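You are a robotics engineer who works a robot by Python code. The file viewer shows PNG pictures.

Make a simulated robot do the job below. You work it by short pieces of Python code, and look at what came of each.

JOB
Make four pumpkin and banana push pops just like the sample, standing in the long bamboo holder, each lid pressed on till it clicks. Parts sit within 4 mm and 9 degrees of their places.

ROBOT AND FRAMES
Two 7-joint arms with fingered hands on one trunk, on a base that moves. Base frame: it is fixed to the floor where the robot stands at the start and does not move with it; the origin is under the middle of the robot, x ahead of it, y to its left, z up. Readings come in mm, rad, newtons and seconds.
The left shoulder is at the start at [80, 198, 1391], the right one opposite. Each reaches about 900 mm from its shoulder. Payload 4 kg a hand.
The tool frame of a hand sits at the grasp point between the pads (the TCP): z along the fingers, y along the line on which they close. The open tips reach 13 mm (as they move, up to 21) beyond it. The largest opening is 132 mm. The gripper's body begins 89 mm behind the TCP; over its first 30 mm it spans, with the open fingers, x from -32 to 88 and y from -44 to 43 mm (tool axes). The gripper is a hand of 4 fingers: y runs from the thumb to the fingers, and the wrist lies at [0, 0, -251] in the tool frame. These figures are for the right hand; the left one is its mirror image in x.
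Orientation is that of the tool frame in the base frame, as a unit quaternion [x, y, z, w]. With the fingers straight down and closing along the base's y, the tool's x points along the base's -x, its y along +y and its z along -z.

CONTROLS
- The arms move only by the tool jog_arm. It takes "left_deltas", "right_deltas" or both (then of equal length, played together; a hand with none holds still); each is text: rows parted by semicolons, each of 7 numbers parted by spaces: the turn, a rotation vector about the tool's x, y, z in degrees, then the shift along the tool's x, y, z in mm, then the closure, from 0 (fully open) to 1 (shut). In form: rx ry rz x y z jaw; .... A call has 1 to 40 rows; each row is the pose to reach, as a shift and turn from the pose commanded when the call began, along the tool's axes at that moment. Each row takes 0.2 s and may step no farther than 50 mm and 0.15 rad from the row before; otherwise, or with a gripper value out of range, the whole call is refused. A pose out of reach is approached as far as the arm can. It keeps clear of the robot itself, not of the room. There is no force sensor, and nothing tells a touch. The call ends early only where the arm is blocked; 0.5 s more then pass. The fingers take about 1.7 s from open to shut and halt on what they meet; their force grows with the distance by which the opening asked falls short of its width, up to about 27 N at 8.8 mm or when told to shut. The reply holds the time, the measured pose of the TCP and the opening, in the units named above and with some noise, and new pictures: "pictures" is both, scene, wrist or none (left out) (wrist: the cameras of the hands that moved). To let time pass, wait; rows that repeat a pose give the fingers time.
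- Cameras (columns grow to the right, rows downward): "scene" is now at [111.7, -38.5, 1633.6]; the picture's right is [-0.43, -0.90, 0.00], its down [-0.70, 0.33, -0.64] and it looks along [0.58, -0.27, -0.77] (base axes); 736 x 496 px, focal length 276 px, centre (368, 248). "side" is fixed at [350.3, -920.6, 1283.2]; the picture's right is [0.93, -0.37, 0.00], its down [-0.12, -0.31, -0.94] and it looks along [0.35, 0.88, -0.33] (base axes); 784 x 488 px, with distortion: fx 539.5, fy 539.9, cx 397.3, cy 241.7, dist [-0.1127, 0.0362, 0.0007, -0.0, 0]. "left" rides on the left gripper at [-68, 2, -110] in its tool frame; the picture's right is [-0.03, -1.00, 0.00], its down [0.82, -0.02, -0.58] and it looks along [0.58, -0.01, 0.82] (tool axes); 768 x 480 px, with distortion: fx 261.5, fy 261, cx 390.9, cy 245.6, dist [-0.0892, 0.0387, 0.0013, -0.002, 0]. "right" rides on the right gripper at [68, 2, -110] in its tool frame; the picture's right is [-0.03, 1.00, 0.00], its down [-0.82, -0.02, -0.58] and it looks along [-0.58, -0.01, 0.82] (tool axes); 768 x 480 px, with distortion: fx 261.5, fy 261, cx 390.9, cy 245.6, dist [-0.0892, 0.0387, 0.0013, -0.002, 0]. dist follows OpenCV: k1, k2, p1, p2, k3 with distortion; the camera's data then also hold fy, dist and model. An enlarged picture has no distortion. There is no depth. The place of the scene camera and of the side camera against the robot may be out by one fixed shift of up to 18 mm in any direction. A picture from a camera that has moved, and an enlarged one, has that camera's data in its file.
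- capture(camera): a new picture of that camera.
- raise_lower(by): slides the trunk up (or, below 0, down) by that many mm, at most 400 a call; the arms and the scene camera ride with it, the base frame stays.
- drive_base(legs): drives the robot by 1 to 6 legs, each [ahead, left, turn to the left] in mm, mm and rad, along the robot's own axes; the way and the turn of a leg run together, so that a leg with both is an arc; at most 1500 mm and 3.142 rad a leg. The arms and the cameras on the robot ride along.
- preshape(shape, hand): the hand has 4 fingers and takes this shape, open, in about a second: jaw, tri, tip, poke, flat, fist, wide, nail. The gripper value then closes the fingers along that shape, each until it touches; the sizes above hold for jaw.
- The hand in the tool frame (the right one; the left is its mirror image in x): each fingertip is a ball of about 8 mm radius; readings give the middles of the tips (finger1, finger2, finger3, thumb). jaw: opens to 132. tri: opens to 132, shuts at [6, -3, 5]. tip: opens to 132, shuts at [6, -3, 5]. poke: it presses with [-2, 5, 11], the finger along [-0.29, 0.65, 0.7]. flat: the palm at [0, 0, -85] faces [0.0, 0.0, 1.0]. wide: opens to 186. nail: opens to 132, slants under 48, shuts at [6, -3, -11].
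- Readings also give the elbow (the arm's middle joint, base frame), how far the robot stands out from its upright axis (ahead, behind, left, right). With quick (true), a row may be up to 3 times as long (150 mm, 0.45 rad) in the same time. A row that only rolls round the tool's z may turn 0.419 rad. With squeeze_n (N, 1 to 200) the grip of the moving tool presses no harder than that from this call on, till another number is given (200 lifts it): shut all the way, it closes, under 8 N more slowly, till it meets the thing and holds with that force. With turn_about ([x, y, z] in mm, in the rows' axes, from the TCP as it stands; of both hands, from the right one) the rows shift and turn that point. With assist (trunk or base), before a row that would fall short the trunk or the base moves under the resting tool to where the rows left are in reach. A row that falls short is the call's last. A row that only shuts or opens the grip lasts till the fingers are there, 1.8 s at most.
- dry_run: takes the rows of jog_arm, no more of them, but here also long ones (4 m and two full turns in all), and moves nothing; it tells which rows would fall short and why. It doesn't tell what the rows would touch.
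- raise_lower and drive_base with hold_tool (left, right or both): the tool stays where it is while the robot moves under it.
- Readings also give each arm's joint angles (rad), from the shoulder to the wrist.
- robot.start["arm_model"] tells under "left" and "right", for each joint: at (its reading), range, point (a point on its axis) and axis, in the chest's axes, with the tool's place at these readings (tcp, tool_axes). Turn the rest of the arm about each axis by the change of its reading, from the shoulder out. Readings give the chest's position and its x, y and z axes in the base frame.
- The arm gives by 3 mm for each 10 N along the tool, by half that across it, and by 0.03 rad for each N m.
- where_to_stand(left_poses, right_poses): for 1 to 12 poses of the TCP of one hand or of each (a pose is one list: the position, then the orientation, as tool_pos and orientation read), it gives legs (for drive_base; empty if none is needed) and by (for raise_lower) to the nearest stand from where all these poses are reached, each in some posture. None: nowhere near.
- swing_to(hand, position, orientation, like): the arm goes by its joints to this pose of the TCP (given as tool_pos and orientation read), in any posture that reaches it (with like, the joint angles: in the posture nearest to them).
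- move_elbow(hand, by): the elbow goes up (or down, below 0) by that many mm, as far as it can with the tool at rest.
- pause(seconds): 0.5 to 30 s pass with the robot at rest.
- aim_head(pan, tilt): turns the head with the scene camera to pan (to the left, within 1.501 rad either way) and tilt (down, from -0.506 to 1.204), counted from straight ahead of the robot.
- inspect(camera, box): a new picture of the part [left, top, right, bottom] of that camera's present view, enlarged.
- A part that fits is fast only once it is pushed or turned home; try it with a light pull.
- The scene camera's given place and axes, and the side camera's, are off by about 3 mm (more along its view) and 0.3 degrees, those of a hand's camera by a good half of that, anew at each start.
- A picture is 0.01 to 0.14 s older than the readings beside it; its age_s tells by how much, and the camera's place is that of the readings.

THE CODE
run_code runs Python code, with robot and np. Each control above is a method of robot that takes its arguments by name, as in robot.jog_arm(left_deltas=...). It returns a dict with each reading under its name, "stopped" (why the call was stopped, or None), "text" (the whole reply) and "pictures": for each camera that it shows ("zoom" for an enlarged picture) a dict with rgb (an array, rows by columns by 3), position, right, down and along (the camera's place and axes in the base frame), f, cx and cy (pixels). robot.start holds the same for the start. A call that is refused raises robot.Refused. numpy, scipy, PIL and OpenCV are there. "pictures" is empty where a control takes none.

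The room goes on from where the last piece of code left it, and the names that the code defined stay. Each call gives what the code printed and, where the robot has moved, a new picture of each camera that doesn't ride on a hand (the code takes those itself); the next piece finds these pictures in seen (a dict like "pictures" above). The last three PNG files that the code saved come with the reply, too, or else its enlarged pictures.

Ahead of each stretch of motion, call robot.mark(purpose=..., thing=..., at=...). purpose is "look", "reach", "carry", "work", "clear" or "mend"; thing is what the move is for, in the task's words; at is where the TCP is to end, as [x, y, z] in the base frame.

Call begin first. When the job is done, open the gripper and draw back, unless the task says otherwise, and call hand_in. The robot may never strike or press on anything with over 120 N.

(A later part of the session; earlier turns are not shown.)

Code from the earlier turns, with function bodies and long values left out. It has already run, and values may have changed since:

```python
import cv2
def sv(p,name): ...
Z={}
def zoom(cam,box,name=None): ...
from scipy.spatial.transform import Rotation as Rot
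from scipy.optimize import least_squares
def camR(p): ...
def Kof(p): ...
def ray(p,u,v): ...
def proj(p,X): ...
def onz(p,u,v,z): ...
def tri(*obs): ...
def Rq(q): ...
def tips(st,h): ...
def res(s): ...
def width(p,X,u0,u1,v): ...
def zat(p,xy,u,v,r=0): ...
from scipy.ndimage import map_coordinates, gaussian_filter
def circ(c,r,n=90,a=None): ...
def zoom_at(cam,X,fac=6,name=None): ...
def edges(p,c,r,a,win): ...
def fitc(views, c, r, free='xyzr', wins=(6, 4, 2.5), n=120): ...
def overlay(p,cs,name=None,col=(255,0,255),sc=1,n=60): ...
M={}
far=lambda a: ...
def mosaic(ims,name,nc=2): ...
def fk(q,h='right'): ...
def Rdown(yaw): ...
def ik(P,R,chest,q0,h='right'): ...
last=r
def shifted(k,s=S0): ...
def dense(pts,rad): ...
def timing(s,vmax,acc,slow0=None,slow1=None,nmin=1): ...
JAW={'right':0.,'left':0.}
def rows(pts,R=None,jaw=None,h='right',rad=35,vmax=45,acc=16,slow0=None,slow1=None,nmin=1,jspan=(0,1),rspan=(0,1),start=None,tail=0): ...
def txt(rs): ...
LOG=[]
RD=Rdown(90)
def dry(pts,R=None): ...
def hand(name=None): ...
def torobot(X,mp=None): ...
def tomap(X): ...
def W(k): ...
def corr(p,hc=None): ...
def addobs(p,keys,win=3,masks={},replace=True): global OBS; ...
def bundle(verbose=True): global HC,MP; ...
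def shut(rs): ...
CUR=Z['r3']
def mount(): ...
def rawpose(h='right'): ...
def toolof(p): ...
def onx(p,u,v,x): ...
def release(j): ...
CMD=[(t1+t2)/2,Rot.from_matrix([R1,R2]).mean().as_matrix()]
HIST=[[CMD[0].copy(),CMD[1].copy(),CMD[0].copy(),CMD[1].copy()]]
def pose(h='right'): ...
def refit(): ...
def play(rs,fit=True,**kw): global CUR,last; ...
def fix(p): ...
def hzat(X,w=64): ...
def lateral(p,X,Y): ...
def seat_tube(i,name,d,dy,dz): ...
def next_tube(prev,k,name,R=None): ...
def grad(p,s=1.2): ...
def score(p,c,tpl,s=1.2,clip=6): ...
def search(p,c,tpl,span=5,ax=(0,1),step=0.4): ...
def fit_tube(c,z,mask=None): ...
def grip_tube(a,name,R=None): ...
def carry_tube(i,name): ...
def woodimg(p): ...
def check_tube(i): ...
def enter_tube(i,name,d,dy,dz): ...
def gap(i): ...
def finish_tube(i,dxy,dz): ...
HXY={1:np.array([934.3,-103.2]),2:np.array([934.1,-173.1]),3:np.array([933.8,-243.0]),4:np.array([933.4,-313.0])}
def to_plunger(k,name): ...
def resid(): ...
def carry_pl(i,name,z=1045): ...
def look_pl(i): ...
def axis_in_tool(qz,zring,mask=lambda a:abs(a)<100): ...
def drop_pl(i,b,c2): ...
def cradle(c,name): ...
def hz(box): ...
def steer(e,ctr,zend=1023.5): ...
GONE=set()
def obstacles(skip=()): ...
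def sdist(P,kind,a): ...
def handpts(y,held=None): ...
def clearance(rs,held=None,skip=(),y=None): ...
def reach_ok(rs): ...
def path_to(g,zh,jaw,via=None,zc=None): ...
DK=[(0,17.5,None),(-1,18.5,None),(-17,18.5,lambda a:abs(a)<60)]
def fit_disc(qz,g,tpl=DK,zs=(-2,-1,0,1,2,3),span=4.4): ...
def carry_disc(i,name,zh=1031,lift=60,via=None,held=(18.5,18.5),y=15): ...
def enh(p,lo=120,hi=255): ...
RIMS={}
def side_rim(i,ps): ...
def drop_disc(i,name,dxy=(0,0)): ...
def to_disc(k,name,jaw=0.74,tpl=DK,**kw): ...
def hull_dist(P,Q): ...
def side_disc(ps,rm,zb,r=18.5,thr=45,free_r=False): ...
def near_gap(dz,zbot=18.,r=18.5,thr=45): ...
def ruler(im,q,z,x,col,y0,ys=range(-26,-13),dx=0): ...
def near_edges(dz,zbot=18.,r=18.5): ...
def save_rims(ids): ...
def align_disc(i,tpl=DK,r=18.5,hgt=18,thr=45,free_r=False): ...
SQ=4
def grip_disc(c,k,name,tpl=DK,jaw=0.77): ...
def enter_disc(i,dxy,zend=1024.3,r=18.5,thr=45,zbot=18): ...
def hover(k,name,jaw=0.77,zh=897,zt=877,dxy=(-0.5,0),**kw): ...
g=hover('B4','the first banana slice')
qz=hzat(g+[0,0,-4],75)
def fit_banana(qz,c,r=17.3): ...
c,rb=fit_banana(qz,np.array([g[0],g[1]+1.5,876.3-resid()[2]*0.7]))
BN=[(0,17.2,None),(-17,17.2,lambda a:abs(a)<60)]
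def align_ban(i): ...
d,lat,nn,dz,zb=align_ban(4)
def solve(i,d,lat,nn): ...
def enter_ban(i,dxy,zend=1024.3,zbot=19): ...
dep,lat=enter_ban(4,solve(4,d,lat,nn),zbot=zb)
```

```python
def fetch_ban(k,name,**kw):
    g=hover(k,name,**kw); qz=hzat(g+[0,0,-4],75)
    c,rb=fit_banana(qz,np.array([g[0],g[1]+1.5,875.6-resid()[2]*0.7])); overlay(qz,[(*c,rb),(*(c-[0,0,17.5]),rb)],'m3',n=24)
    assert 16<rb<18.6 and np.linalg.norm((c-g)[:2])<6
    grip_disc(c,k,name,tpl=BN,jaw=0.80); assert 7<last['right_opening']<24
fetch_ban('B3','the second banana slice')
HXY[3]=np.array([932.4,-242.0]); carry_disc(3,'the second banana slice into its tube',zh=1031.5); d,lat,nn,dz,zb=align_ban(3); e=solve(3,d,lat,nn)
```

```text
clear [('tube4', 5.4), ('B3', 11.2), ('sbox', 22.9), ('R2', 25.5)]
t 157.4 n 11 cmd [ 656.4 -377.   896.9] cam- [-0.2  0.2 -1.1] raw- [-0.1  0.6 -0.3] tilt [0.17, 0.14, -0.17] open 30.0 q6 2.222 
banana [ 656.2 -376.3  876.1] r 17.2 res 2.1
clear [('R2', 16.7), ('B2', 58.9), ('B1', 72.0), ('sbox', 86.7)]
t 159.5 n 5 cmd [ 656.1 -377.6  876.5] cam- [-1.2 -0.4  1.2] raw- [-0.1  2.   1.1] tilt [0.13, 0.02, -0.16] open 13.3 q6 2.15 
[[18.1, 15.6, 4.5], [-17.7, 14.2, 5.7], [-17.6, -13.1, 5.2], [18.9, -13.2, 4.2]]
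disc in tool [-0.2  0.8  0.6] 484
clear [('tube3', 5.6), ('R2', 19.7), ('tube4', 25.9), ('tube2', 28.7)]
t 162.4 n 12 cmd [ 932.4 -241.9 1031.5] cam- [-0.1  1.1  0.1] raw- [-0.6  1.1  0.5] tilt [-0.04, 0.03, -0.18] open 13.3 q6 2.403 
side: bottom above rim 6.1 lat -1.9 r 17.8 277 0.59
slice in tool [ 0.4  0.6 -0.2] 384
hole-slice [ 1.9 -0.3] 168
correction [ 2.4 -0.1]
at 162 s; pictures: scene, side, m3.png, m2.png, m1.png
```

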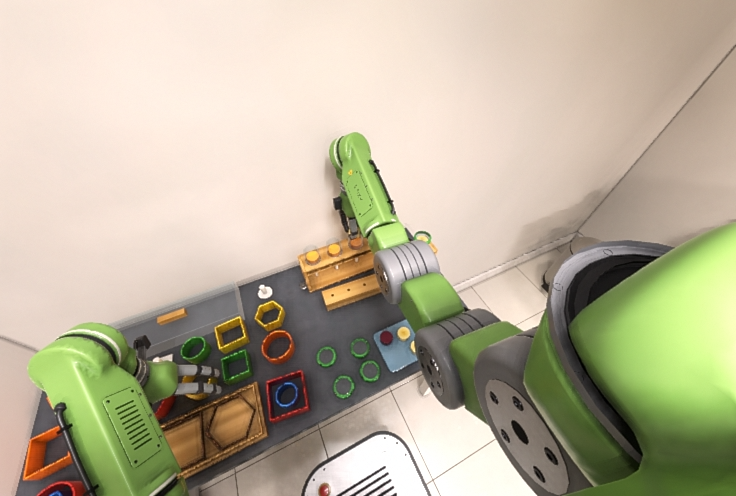

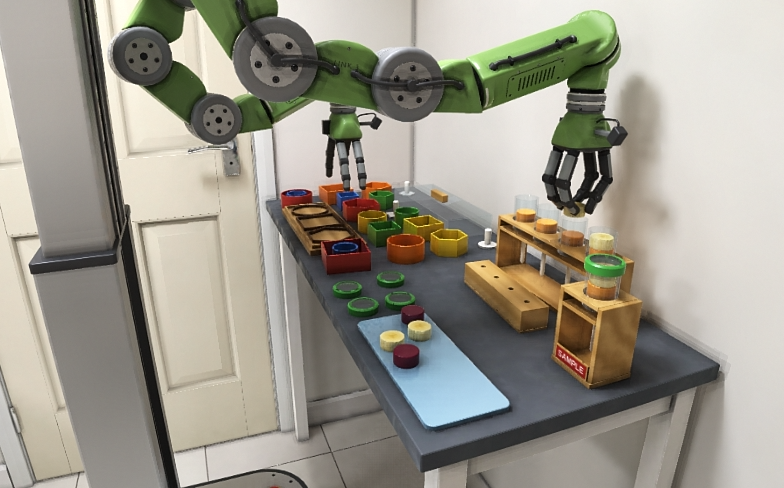

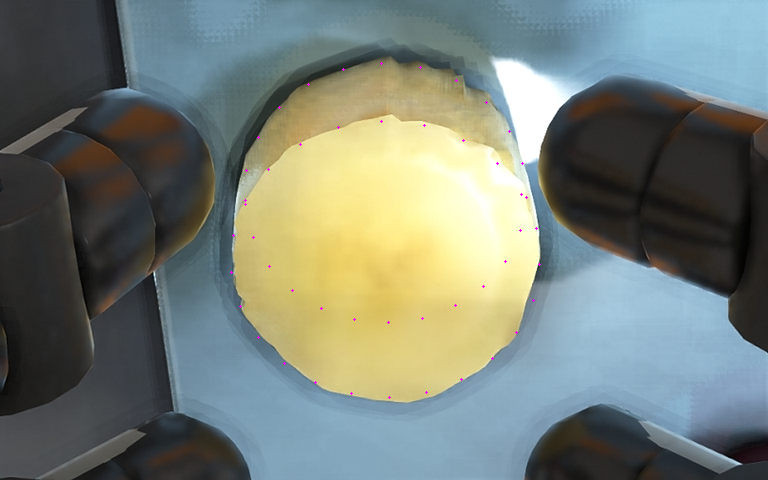

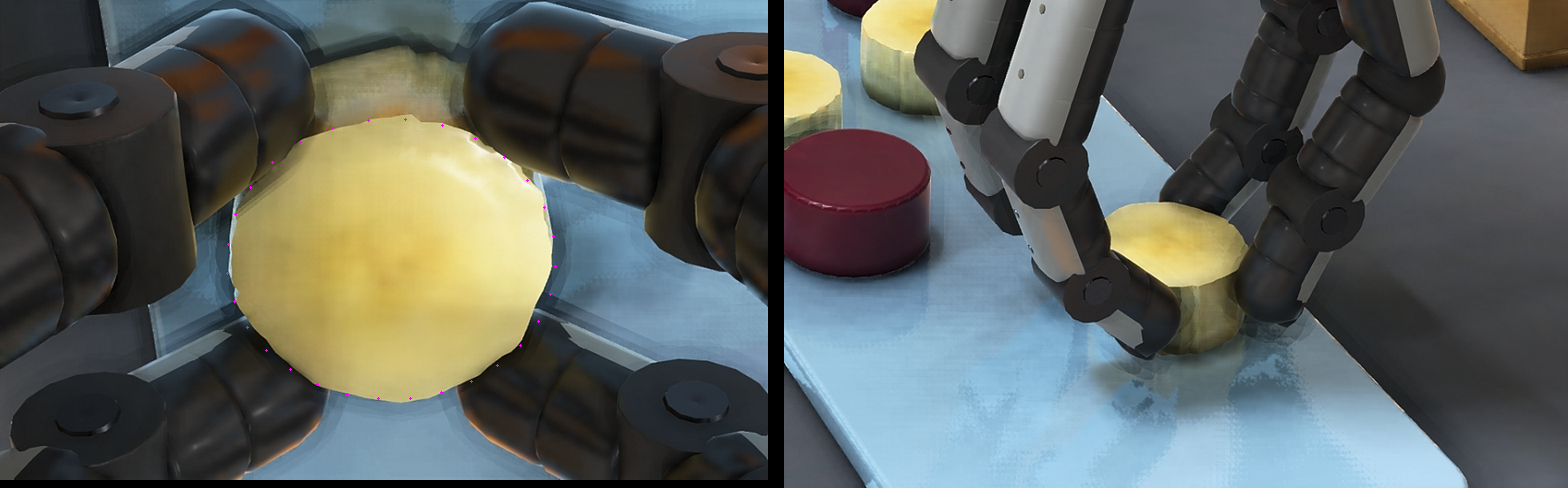

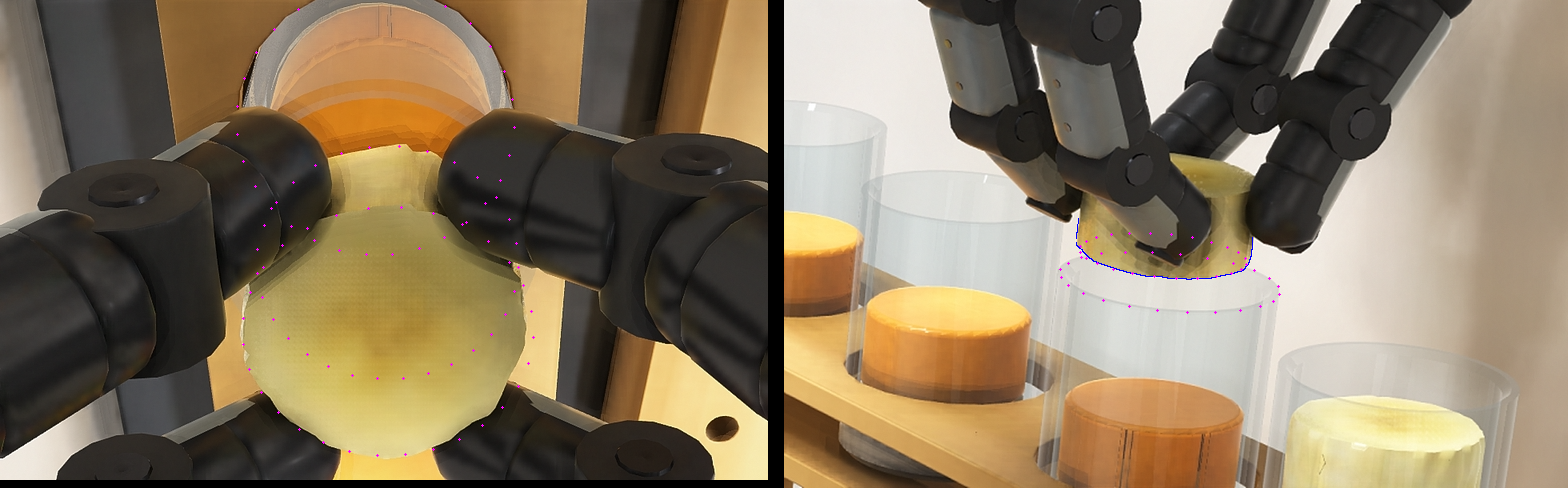

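```python
dep,lat=enter_ban(3,(2.1,-0.5),zend=1024.0,zbot=zb)
if dep>0.8 and abs(lat)<0.9: drop_disc(3,'the second banana slice')
```

```text
t 163.7 n 4 cmd [ 934.3 -242.2 1024. ] cam- [0.4 0.5 0.4] raw- [ 0.3 -0.2 -0.8] tilt [0.04, 0.03, -0.17] open 12.1 q6 2.368 
in by 2.8 lat 0.14 r 17.9 295 0.99
t 165.0 n 1 cmd [ 934.4 -242.2 1024. ] cam- [0.4 0.5 0.5] raw- [ 0.3 -0.2 -0.7] tilt [0.04, 0.02, -0.16] open 32.8 q6 2.368
at 165 s; pictures: scene, side, m2.png, m1.png
```

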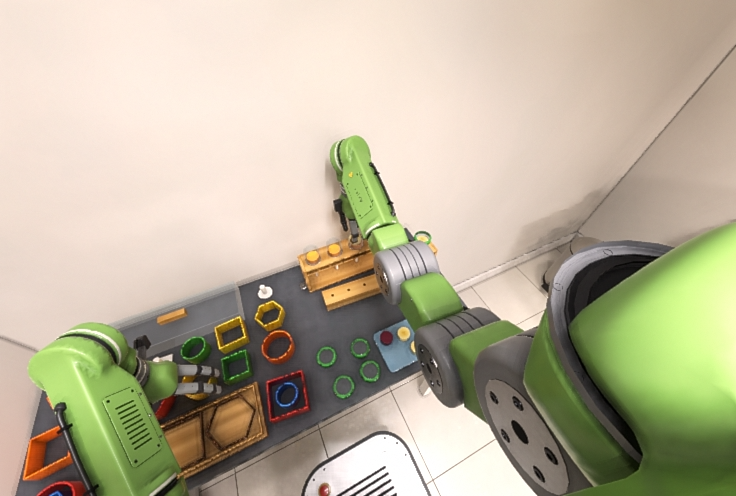

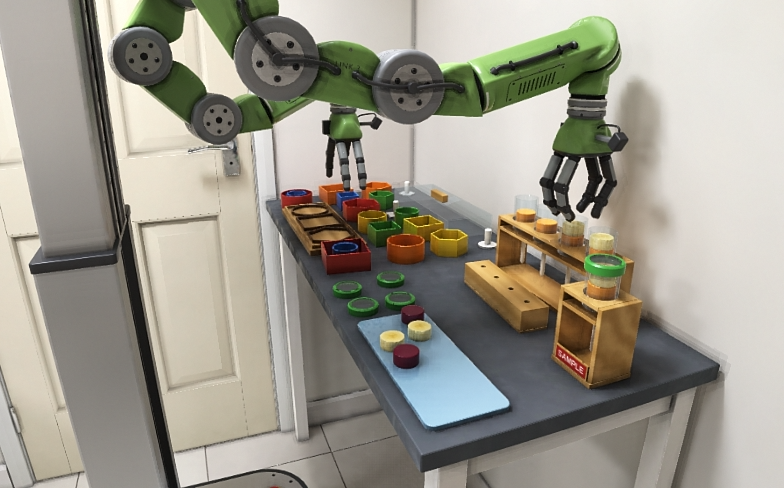

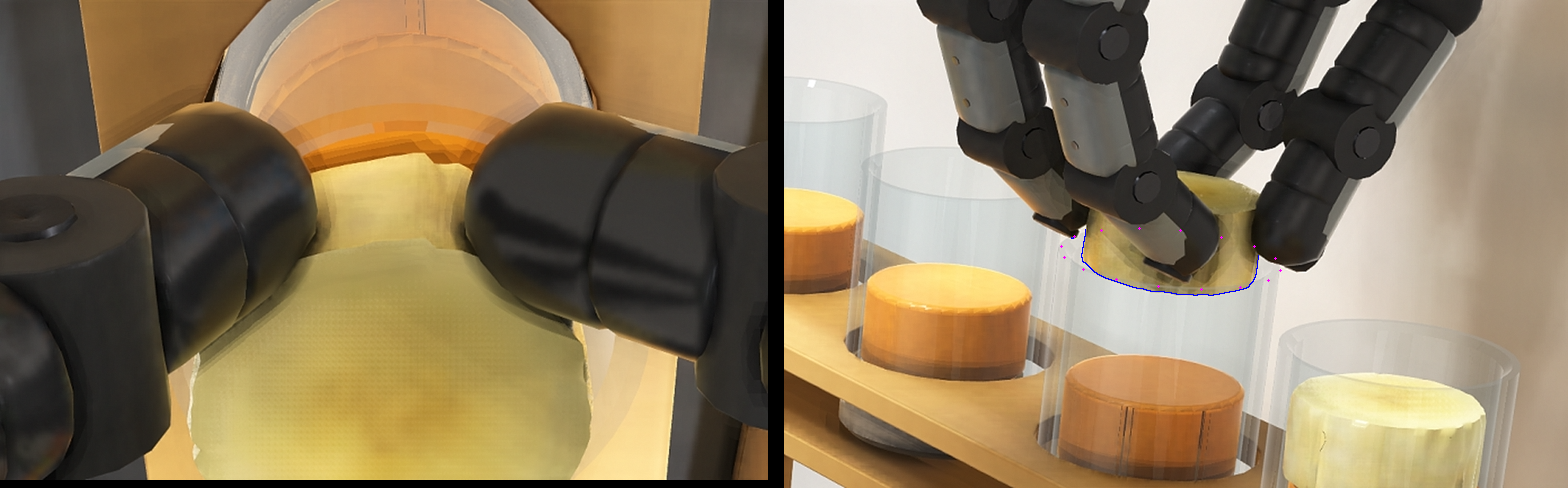

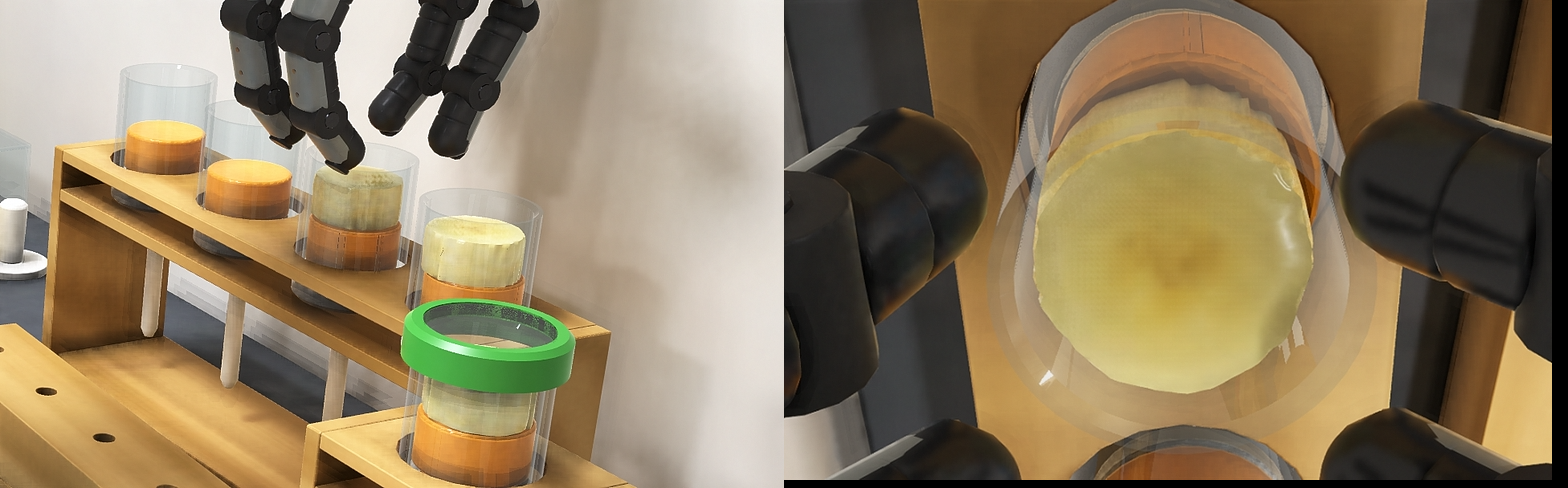

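```python
def static_clear(k,yaw,y=21):
    g=W(k)[:3]; S=handpts(y); P=g+[0,0,0.6]+S[:,:3]@Rdown(yaw).T
    return sorted([(round(float((sdist(P,kk,a)-S[:,3]).min()),1),n) for n,kk,a in obstacles((k,))])[:2]
for yaw in(80,85,90,95,100,105,110): print(yaw,static_clear('B2',yaw),static_clear('B1',yaw))
g=W('B2')[:3]; t=pose()[0]
def low_path(g,zh,jaw,R):
    t=pose()[0]; rs=rows([[t[0],t[1],1042],[850,t[1]+(g[1]-t[1])*.25,1040],[g[0]+50,g[1],918],[g[0],g[1],912],[g[0],g[1],zh]],R=R,rad=[14,60,40,12],rspan=(.2,.8))
    for j,r in enumerate(rs): r[6]=JAW['right'] if j<len(rs)//2 else jaw
    return rs
rs=low_path(g,896,0.77,Rdown(100)); clearance(rs); print(reach_ok(rs))
```

```text
80 [(-5.9, 'B1'), (1.6, 'R2')] [(-5.6, 'B2'), (11.3, 'R1')]
85 [(-5.5, 'B1'), (3.9, 'R2')] [(-5.2, 'B2'), (9.0, 'R1')]
90 [(-4.5, 'B1'), (6.3, 'R2')] [(-4.2, 'B2'), (6.7, 'R1')]
95 [(-2.8, 'B1'), (7.2, 'R2')] [(-2.6, 'B2'), (4.5, 'R1')]
100 [(-0.7, 'B1'), (4.8, 'R2')] [(-0.6, 'B2'), (2.4, 'R1')]
105 [(1.1, 'B1'), (2.5, 'R2')] [(0.2, 'R1'), (1.3, 'B2')]
110 [(0.2, 'R2'), (0.7, 'B1')] [(-2.1, 'R1'), (1.0, 'B2')]
clear [('tube3', 5.1), ('B2', 11.0), ('B1', 11.3), ('R2', 11.9)]
True
at 165 s; pictures: scene, side
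```

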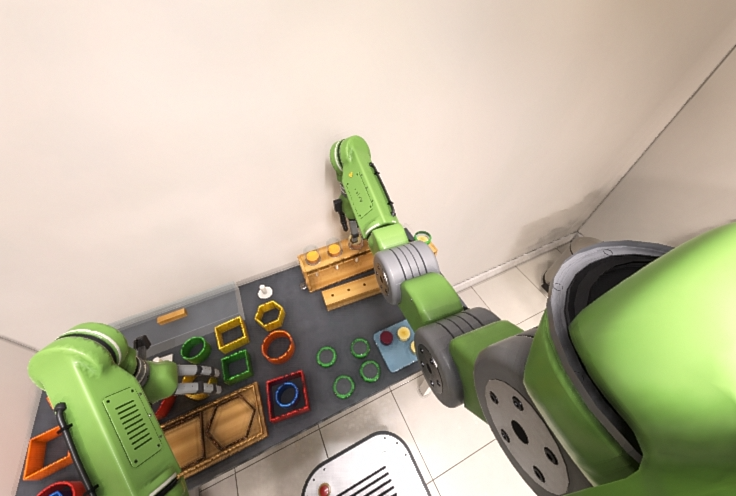

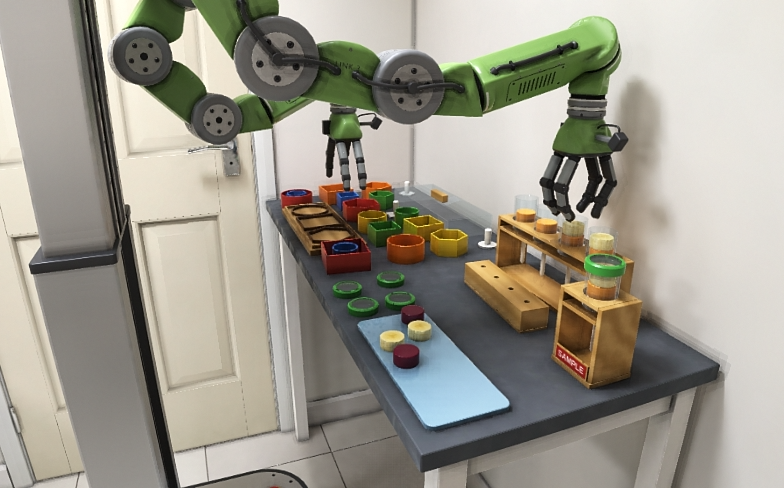

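```python
def grip_disc(c,k,name,tpl=DK,jaw=0.77,R=None):
    R=RD if R is None else R
    r=resid()*0.4; g=np.array([c[0]+r[0],c[1]+r[1],c[2]+r[2]+0.6])+R@[1.3,0,0]; GONE.add(k)
    rs=rows([g+[0,0,10],g],R=R,vmax=11,acc=7,rad=6)
    for x in rs: x[6]=jaw
    clearance(rs); assert reach_ok(rs)
    robot.mark(purpose='reach',thing=name,at=g.tolist())
    play(shut(rs),squeeze_n=SQ); print(last['right_fingertips'])
    t,R=pose(); qz=hzat(t+R@[0,0,5],80); c2,sc=search(qz,t+R@[-1.5,0,0.6],tpl,3); print('disc in tool',R.T@(c2-t),sc)
    mosaic([overlay(qz,[(*c2,tpl[0][1])],n=30),zoom_at('side',tomap(t))['rgb']],'m2'); return sc
RB=Rdown(106); g=W('B2')[:3]+[-0.3,0,1]; rs=low_path(g,896,0.77,RB); assert clearance(rs)>2 and reach_ok(rs)
robot.mark(purpose='reach',thing='the third banana slice',at=[float(g[0]),float(g[1]),877]); play(rs)
qz=hzat(g+[0,0,-4],75); c,rb=fit_banana(qz,np.array([g[0],g[1]+1.5,875.6-resid()[2]*0.7])); overlay(qz,[(*c,rb),(*(c-[0,0,17.5]),rb)],'m3',n=24)
assert 16<rb<18.6 and np.linalg.norm((c-g)[:2])<6 and not last['stopped']
grip_disc(c,'B2','the third banana slice',tpl=BN,jaw=0.80,R=RB)
```

```text
clear [('tube3', 5.1), ('R2', 10.0), ('B2', 10.8), ('B1', 13.3)]
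t 167.9 n 12 cmd [ 598.  -276.8  896. ] cam- [58.9  1.4 30.2] raw- [57.7  1.9 30.6] tilt [0.07, -0.05, 14.96] open 30.6 q6 2.405 STOP stopped in row 11 (right hand): the arm was blocked (arm near the robot's body); the commanded pose is now the measured one
banana [ 589.6 -267.4  854.3] r 16.1 res 1.3
Traceback (most recent call last):
  File "code96", line 15, in <module>
    assert 16<rb<18.6 and np.linalg.norm((c-g)[:2])<6 and not last['stopped']
           ^^^^^^^^^^^^^^^^^^^^^^^^^^^^^^^^^^^^^^^^^^^^^^^^^^^^^^^^^^^^^^^^^^
AssertionError
at 168 s; pictures: scene, side, m3.png
```

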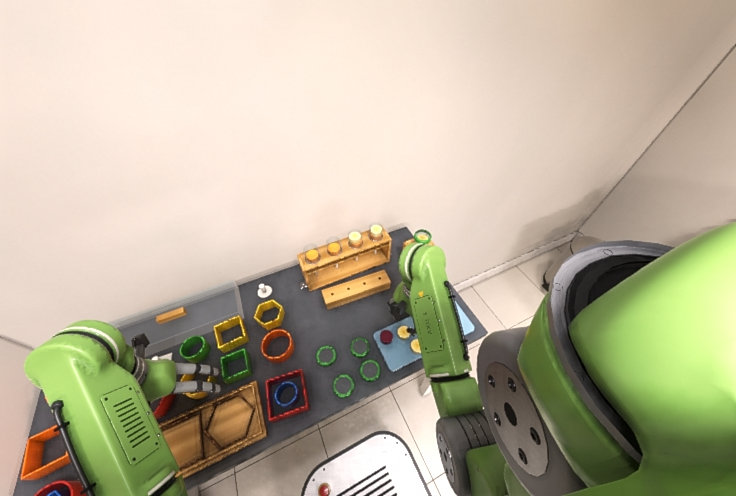

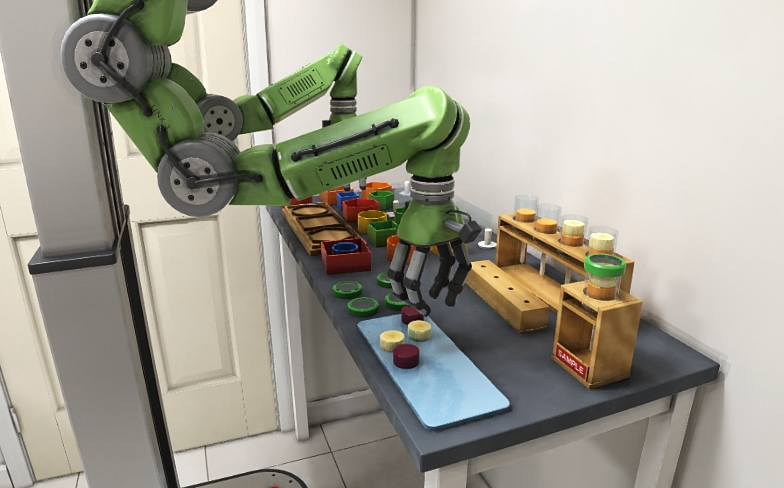

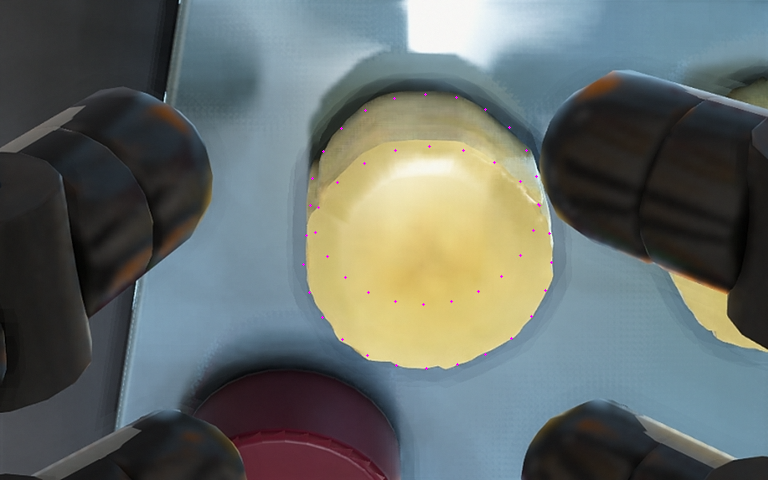

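```python
print(last['text'])
def reset_cmd():
    global HIST
    t1,R1=toolof(CUR); t2,R2=rawpose(); CMD[0]=(t1+t2)/2; CMD[1]=Rot.from_matrix([R1,R2]).mean().as_matrix()
    HIST=[[CMD[0].copy(),CMD[1].copy(),CMD[0].copy(),CMD[1].copy()]]
reset_cmd(); print(pose())
print([(l['chest position'][2],l['right_elbow'],l['right_tool_pos']) for l in LOG if l['right_tool_pos'][0]<665 and l['right_tool_pos'][2]>885])
g=W('B1')[:3]; qz=hzat(g+[0,0,-4],75); c,rb=fit_banana(qz,np.array([g[0],g[1]+1.5,875.6])); overlay(qz,[(*c,rb),(*(c-[0,0,17.5]),rb)],'m3',n=24)
for k in('B2','R1'):
    q2=hzat(W(k),70); print(k,search(q2,W(k)[:3]+c-g,[(0,17.4 if k=='B2' else 18.2,None)],3),W(k))
```

```text
time_s: 167.9
left_tool_pos: [689.0, 265.1, 986.7]
left_orientation: [-0.002, 1.0, 0.0, -0.001]
left_opening: 131.9
left_shape: jaw
left_fingertips: [[-18.0, 74.2, 5.5], [17.6, 73.5, 4.5], [18.3, -73.7, 4.9], [-17.8, -73.9, 4.6]]
left_joint angles: [0.204, -0.623, 1.23, 1.393, 2.016, 2.672, -2.901]
left_elbow: [402.3, 203.5, 1145.5]
right_tool_pos: [655.7, -274.9, 926.6]
right_orientation: [0.793, -0.609, 0.0, -0.001]
right_opening: 30.6
right_shape: jaw
right_fingertips: [[18.0, 23.4, 5.9], [-18.0, 22.9, 4.5], [-18.2, -23.0, 5.0], [17.9, -22.7, 4.5]]
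right_joint angles: [0.281, -0.658, 0.995, 1.546, 2.229, 2.405, -1.452]
right_elbow: [365.4, -191.4, 1119.3]
right joints allow a turn about the tool's z of: [4.712, -0.524]
trunk travel left (down, up): [-807.0, 33.0]
robot x, y, heading: [297.0, -2.5, 0.008]
stands out: [490.0, 275.0, 346.0, 372.0]
chest position: [299.8, 0.2, 1396.7]
chest axes: [[1.0, 0.0045, -0.0021], [-0.0045, 1.0, 0.0002], [0.0021, -0.0002, 1.0]]
head pan, tilt: [-0.442, 0.878]
stopped in row 11 (right hand): the arm was blocked (arm near the robot's body); the commanded pose is now the measured one
(array([ 656.3, -275.1,  926.4]), array([[ 0.3, -1. ,  0. ],
       [-1. , -0.3,  0. ],
       [-0. , -0. , -1. ]]))
[(1400.8, [297.7, -190.5, 1112.5], [599.9, -213.9, 895.3]), (1400.7, [379.9, -197.1, 1109.6], [660.4, -326.4, 896.1]), (1404.6, [419.9, -235.2, 1132.4], [655.8, -434.2, 898.2]), (1404.1, [386.5, -206.7, 1124.7], [603.1, -429.8, 897.0]), (1399.7, [364.5, -186.5, 1122.5], [601.5, -384.4, 897.1]), (1404.0, [399.3, -208.7, 1121.7], [656.3, -376.4, 896.6]), (1396.7, [365.4, -191.4, 1119.3], [655.7, -274.9, 926.6])]
banana [ 646.8 -261.   875.6] r 17.1 res 1.2
B2 (array([ 599.6, -276.9,  875.4]), 133) [ 598.3 -276.8  874.6   18. ]
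R1 (array([ 656.9, -211.8,  876.7]), 377) [ 657.8 -212.   875.9   18.4]
at 168 s; pictures: m3.png
```

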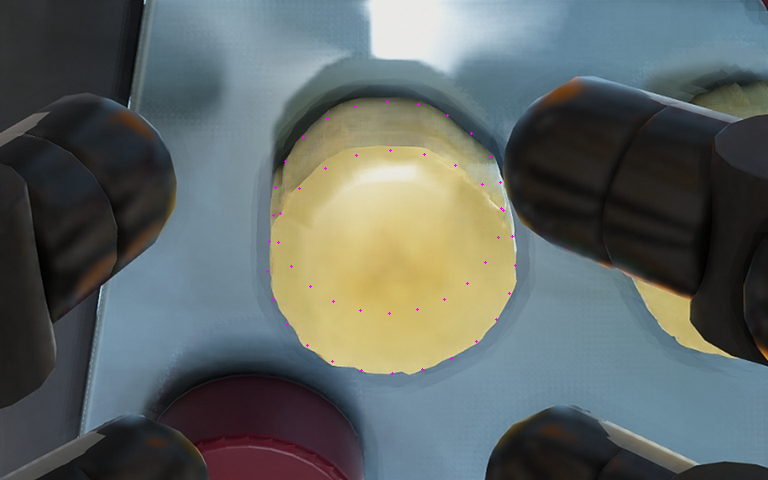

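```python
RB=Rdown(102); g=c+RB@[1.3,0,0]
robot.mark(purpose='reach',thing='the third banana slice',at=[float(g[0]),float(g[1]),877])
rs=rows([[g[0],g[1],905],[g[0],g[1],895]],R=RB,vmax=16,acc=9,rad=8); assert clearance(rs)>2 and reach_ok(rs); play(rs); assert not last['stopped']
qz=hzat(c+[0,0,-4],75); c,rb=fit_banana(qz,np.array([c[0],c[1],875.6-resid()[2]*0.7])); overlay(qz,[(*c,rb),(*(c-[0,0,17.5]),rb)],'m3',n=24)
assert 16<rb<18.6 and np.linalg.norm((c-g)[:2])<6
grip_disc(c,'B1','the third banana slice',tpl=BN,jaw=0.805,R=RB)
```

```text
clear [('R1', 8.9), ('B1', 9.6), ('B2', 11.1), ('R2', 22.2)]
t 169.0 n 4 cmd [ 646.9 -262.3  896. ] cam- [-0.1 -0.   0.6] raw- [-0.1 -0.   1.3] tilt [-0.0, 0.02, 12.21] open 30.6 q6 2.293 
banana [ 646.9 -261.7  874.9] r 17.1 res 1.6
clear [('B2', 0.7), ('R1', 2.6), ('R2', 12.7), ('L4', 71.0)]
t 171.3 n 5 cmd [ 646.9 -262.8  876.1] cam- [-0.4  0.2  0.7] raw- [-0.5  0.5 -0.1] tilt [0.04, 0.02, 12.22] open 14.9 q6 2.21 
[[18.1, 13.6, 5.9], [-18.1, 14.4, 4.0], [-18.0, -15.2, 5.6], [17.7, -13.3, 4.4]]
disc in tool [-1.7 -0.2  0.6] 434
at 171 s; pictures: scene, side, m3.png, m2.png
```

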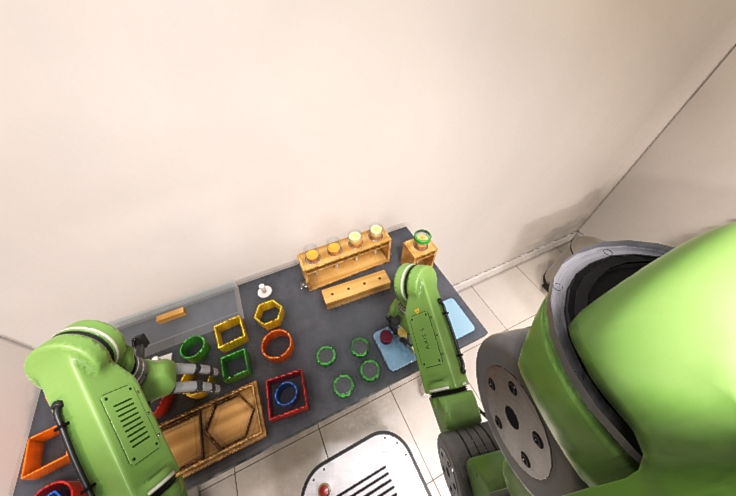

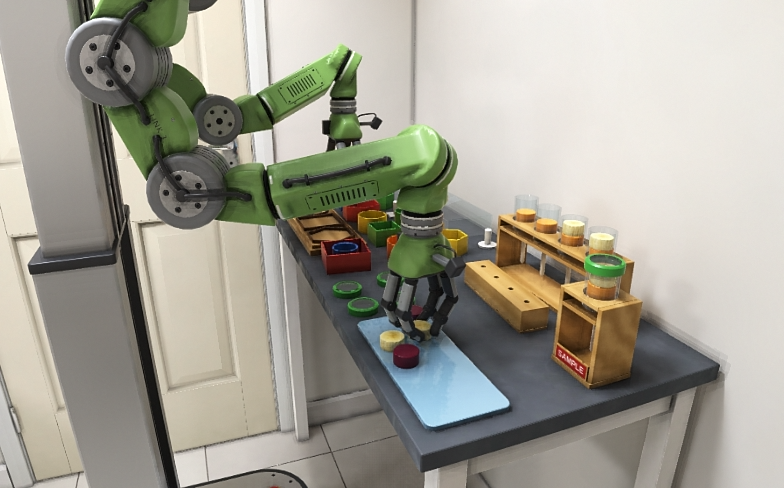

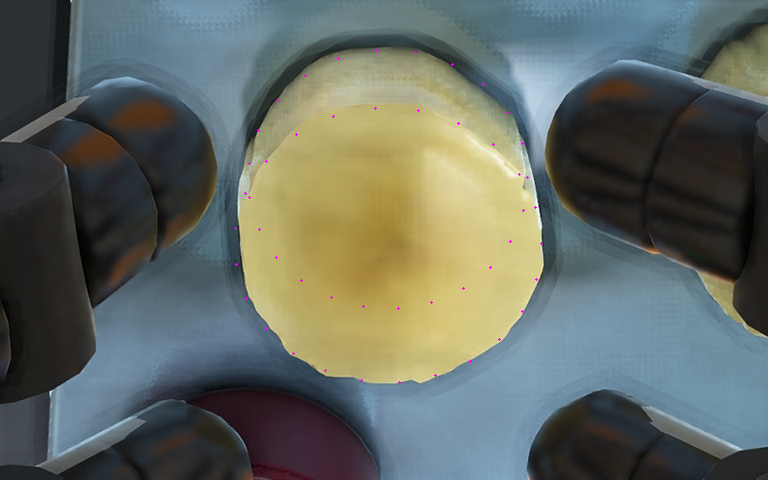

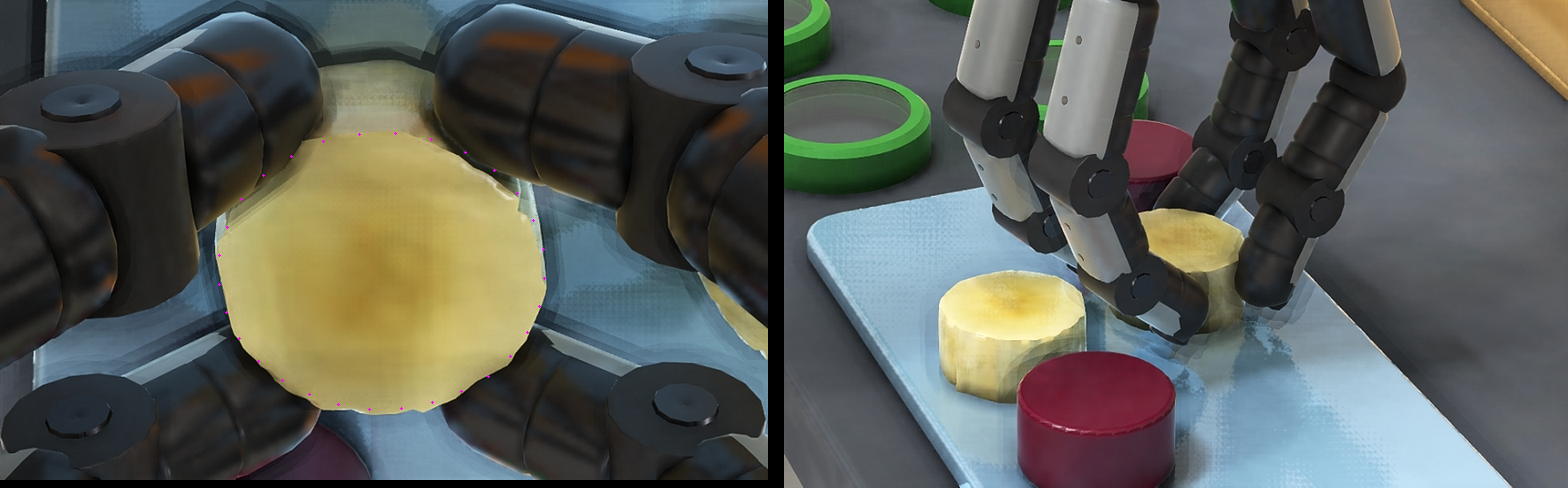

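```python
def carry_disc(i,name,zh=1031,lift=60,via=None,held=(18.5,18.5),y=15,r0=35):
    t=pose()[0]; h=HXY[i]; yv=max(h[1]+(t[1]-h[1])*0.25,-318)
    pts=[[t[0],t[1],t[2]+lift]]+([via] if via is not None else [])+[[850,yv,1052],[h[0],h[1],1054],[h[0],h[1],zh]]
    rs=rows(pts,R=RD,rad=[r0]+([60] if via is not None else [])+[60,20],slow1=(8,10),rspan=(.2,.75)); cl=clearance(rs,held=held,y=y)
    assert reach_ok(rs) and cl>0
    robot.mark(purpose='carry',thing=name,at=[float(h[0]),float(h[1]),1023]); play(rs); assert not last['stopped']
HXY[2]=np.array([932.3,-172.7]); carry_disc(2,'the third banana slice into its tube',zh=1032,lift=50,r0=28); d,lat,nn,dz,zb=align_ban(2); e=solve(2,d,lat,nn)
```

```text
clear [('R1', 2.2), ('B2', 4.3), ('tube2', 6.1), ('R2', 16.3)]
t 174.7 n 12 cmd [ 932.4 -172.9 1031.8] cam- [ 0.7  0.6 -1.1] raw- [ 0.3 -1.3 -0.4] tilt [0.1, -0.27, 0.09] open 14.2 q6 2.436 
side: bottom above rim 6.8 lat 0.65 r 18.7 225 0.46
slice in tool [-1.1 -0.4 -0.6] 448
hole-slice [0.3 0. ] 216
correction [-0.1  0.9]
at 175 s; pictures: scene, side, m1.png
```

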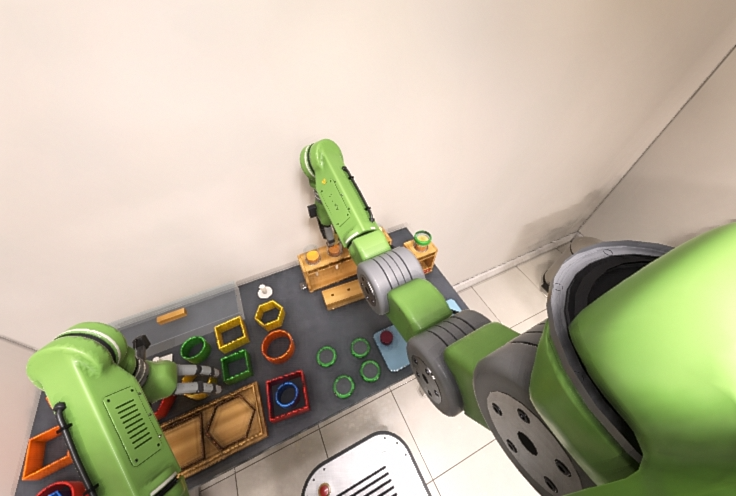

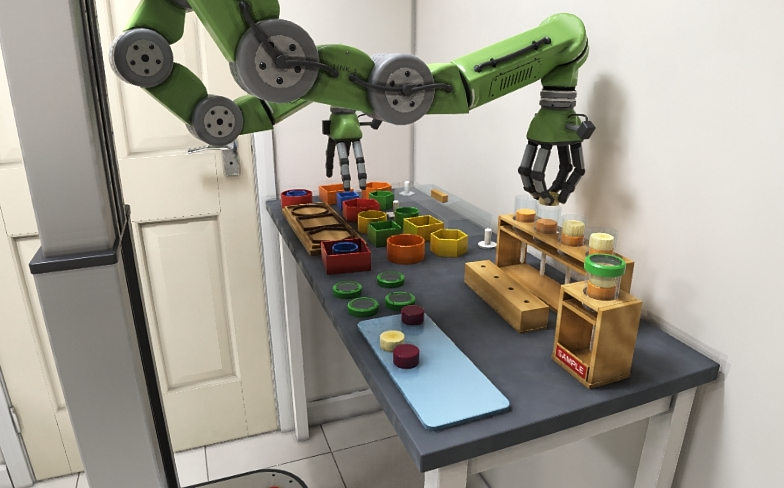

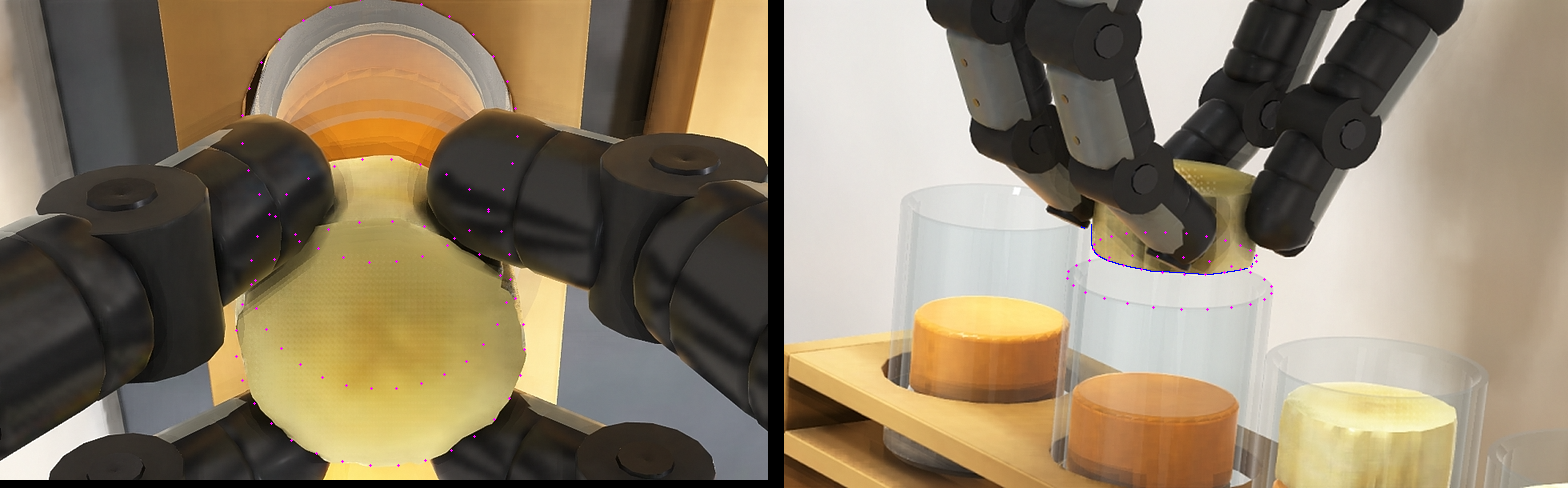

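```python
dep,lat=enter_ban(2,(0.1,0.5),zend=1024.0,zbot=zb)
if dep>0.5 and abs(lat)<0.9: drop_disc(2,'the third banana slice')
print(last['trunk travel left (down, up)'],last['chest position'])
```

```text
t 176.5 n 4 cmd [ 932.1 -171.9 1024.2] cam- [-0.7  0.1  0.3] raw- [-0.2  1.  -0.6] tilt [0.04, -0.32, 0.11] open 14.2 q6 2.412 
in by 0.8 lat -0.66 r 18.0 258 0.58
t 177.8 n 1 cmd [ 931.9 -171.7 1024.2] cam- [-0.5 -0.1  0.2] raw- [-0.1  0.8 -0.6] tilt [0.04, -0.31, 0.1] open 34.6 q6 2.412 
[-811.0, 29.0] [298.4, 2.0, 1400.4]
at 178 s; pictures: scene, side, m2.png, m1.png
```

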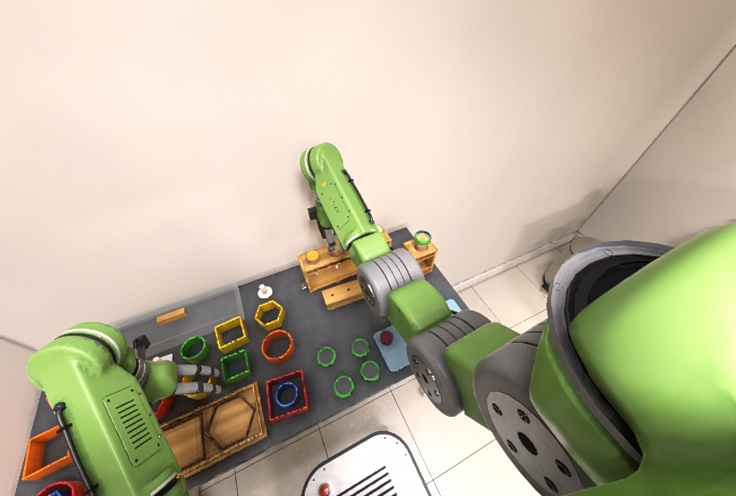

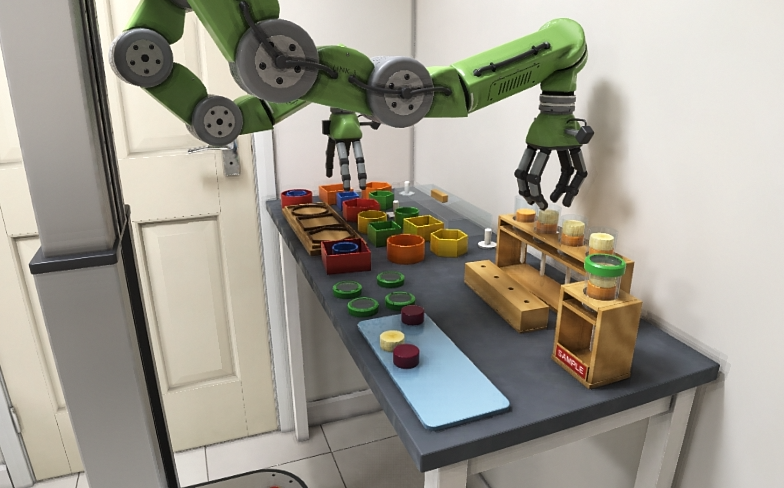

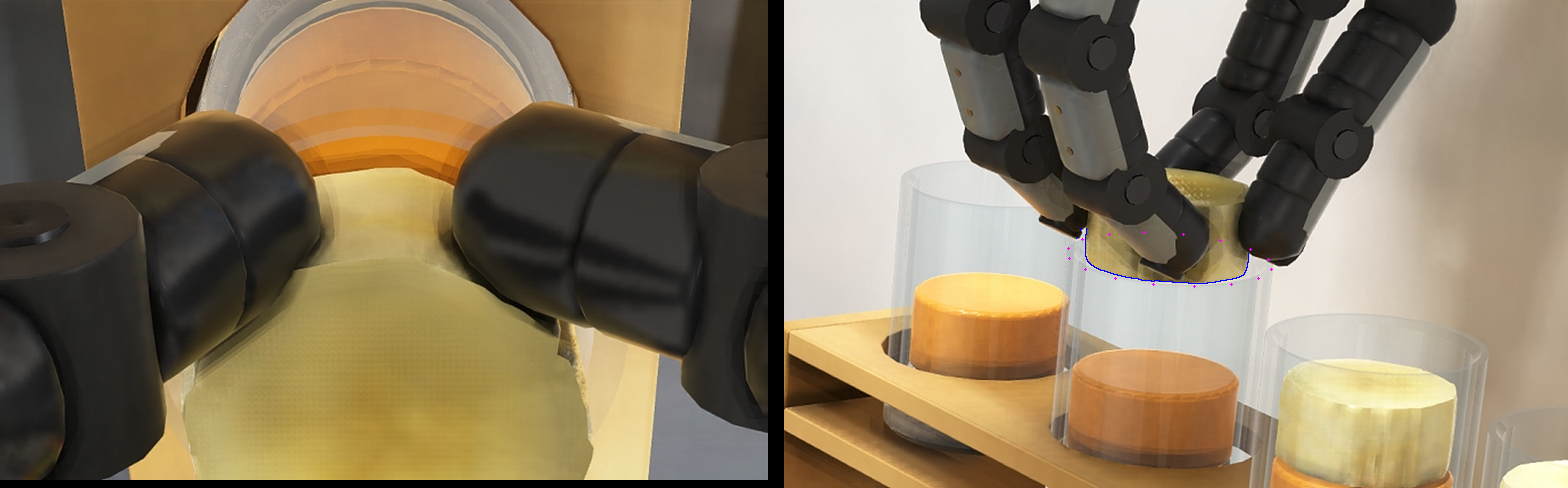

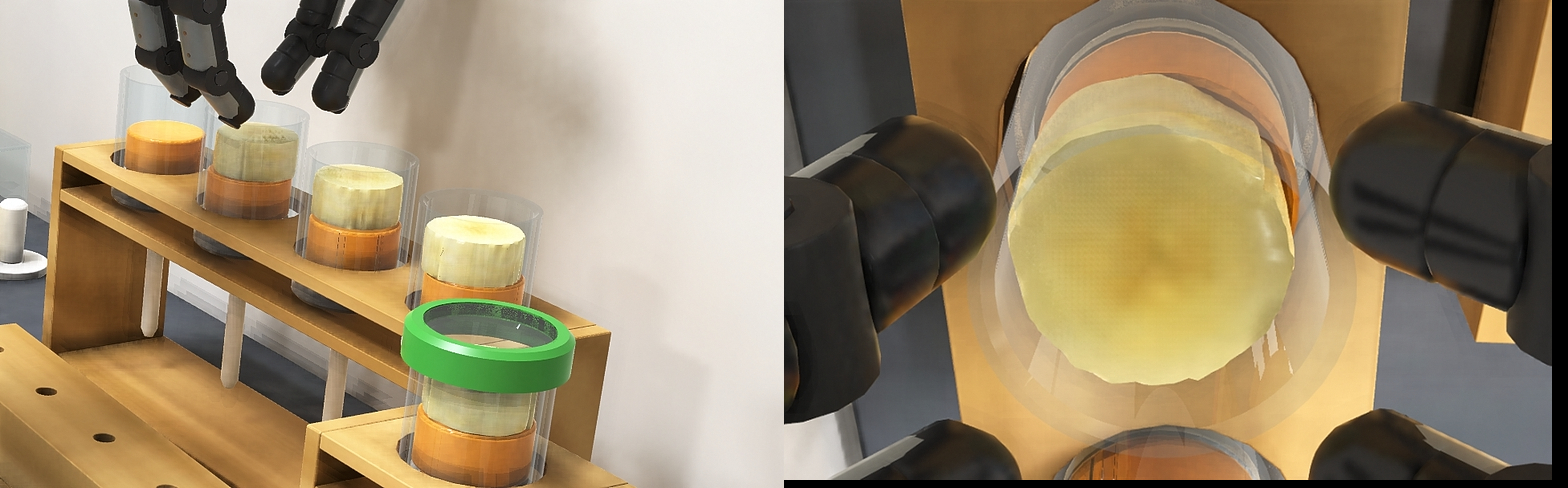

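```python
g=W('B2')[:3]+[0,0,1]; t=pose()[0]
rs=rows([[t[0],t[1],1042],[850,-205,1040],[g[0]+85,g[1],935]],R=RD,rad=[14,60])
for j,r in enumerate(rs): r[6]=JAW['right'] if j<len(rs)//2 else 0.77
assert clearance(rs)>2 and reach_ok(rs)
robot.mark(purpose='reach',thing='the fourth banana slice',at=[float(g[0]),float(g[1]),877]); play(rs); assert not last['stopped']
last=robot.drive_base(legs=[[-45,0,0]]); print(last['robot x, y, heading'],last['stopped'])
CUR=robot.capture(camera='right')['pictures']['right']; reset_cmd(); print(pose())
rs=rows([[g[0]+5,g[1]-1.3,922],[g[0],g[1]-1.3,896]],R=RD,rad=18,vmax=25,acc=12); assert clearance(rs)>2 and reach_ok(rs); play(rs); assert not last['stopped']
qz=hzat(g+[0,0,-4],75); c,rb=fit_banana(qz,np.array([g[0],g[1],875.6-resid()[2]*0.7])); overlay(qz,[(*c,rb),(*(c-[0,0,17.5]),rb)],'m3',n=24)
```

```text
clear [('tube2', 5.3), ('tube3', 23.9), ('tube1', 27.9), ('wall', 37.0)]
t 180.3 n 10 cmd [ 683.3 -276.9  934.7] cam- [ 0.2 -0.8 -1.3] raw- [ 0.  -0.4 -1.2] tilt [-0.07, 0.01, -0.31] open 29.7 q6 2.396 
[254.0, 1.1, 0.006] None
(array([ 634.8, -277.7,  935.4]), array([[-0., -1.,  0.],
       [-1.,  0., -0.],
       [ 0., -0., -1.]]))
clear [('B2', 10.5), ('R2', 12.2), ('R1', 35.3), ('L3', 96.7)]
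t 183.2 n 5 cmd [ 599.  -278.   895.3] cam- [ 0.6 -0.  -0.6] raw- [ 0.9  0.1 -0.7] tilt [-0.15, 0.04, -0.25] open 29.7 q6 2.236 
banana [ 596.1 -274.6  876.1] r 17.0 res 3.5
at 183 s; pictures: scene, side, m3.png
```

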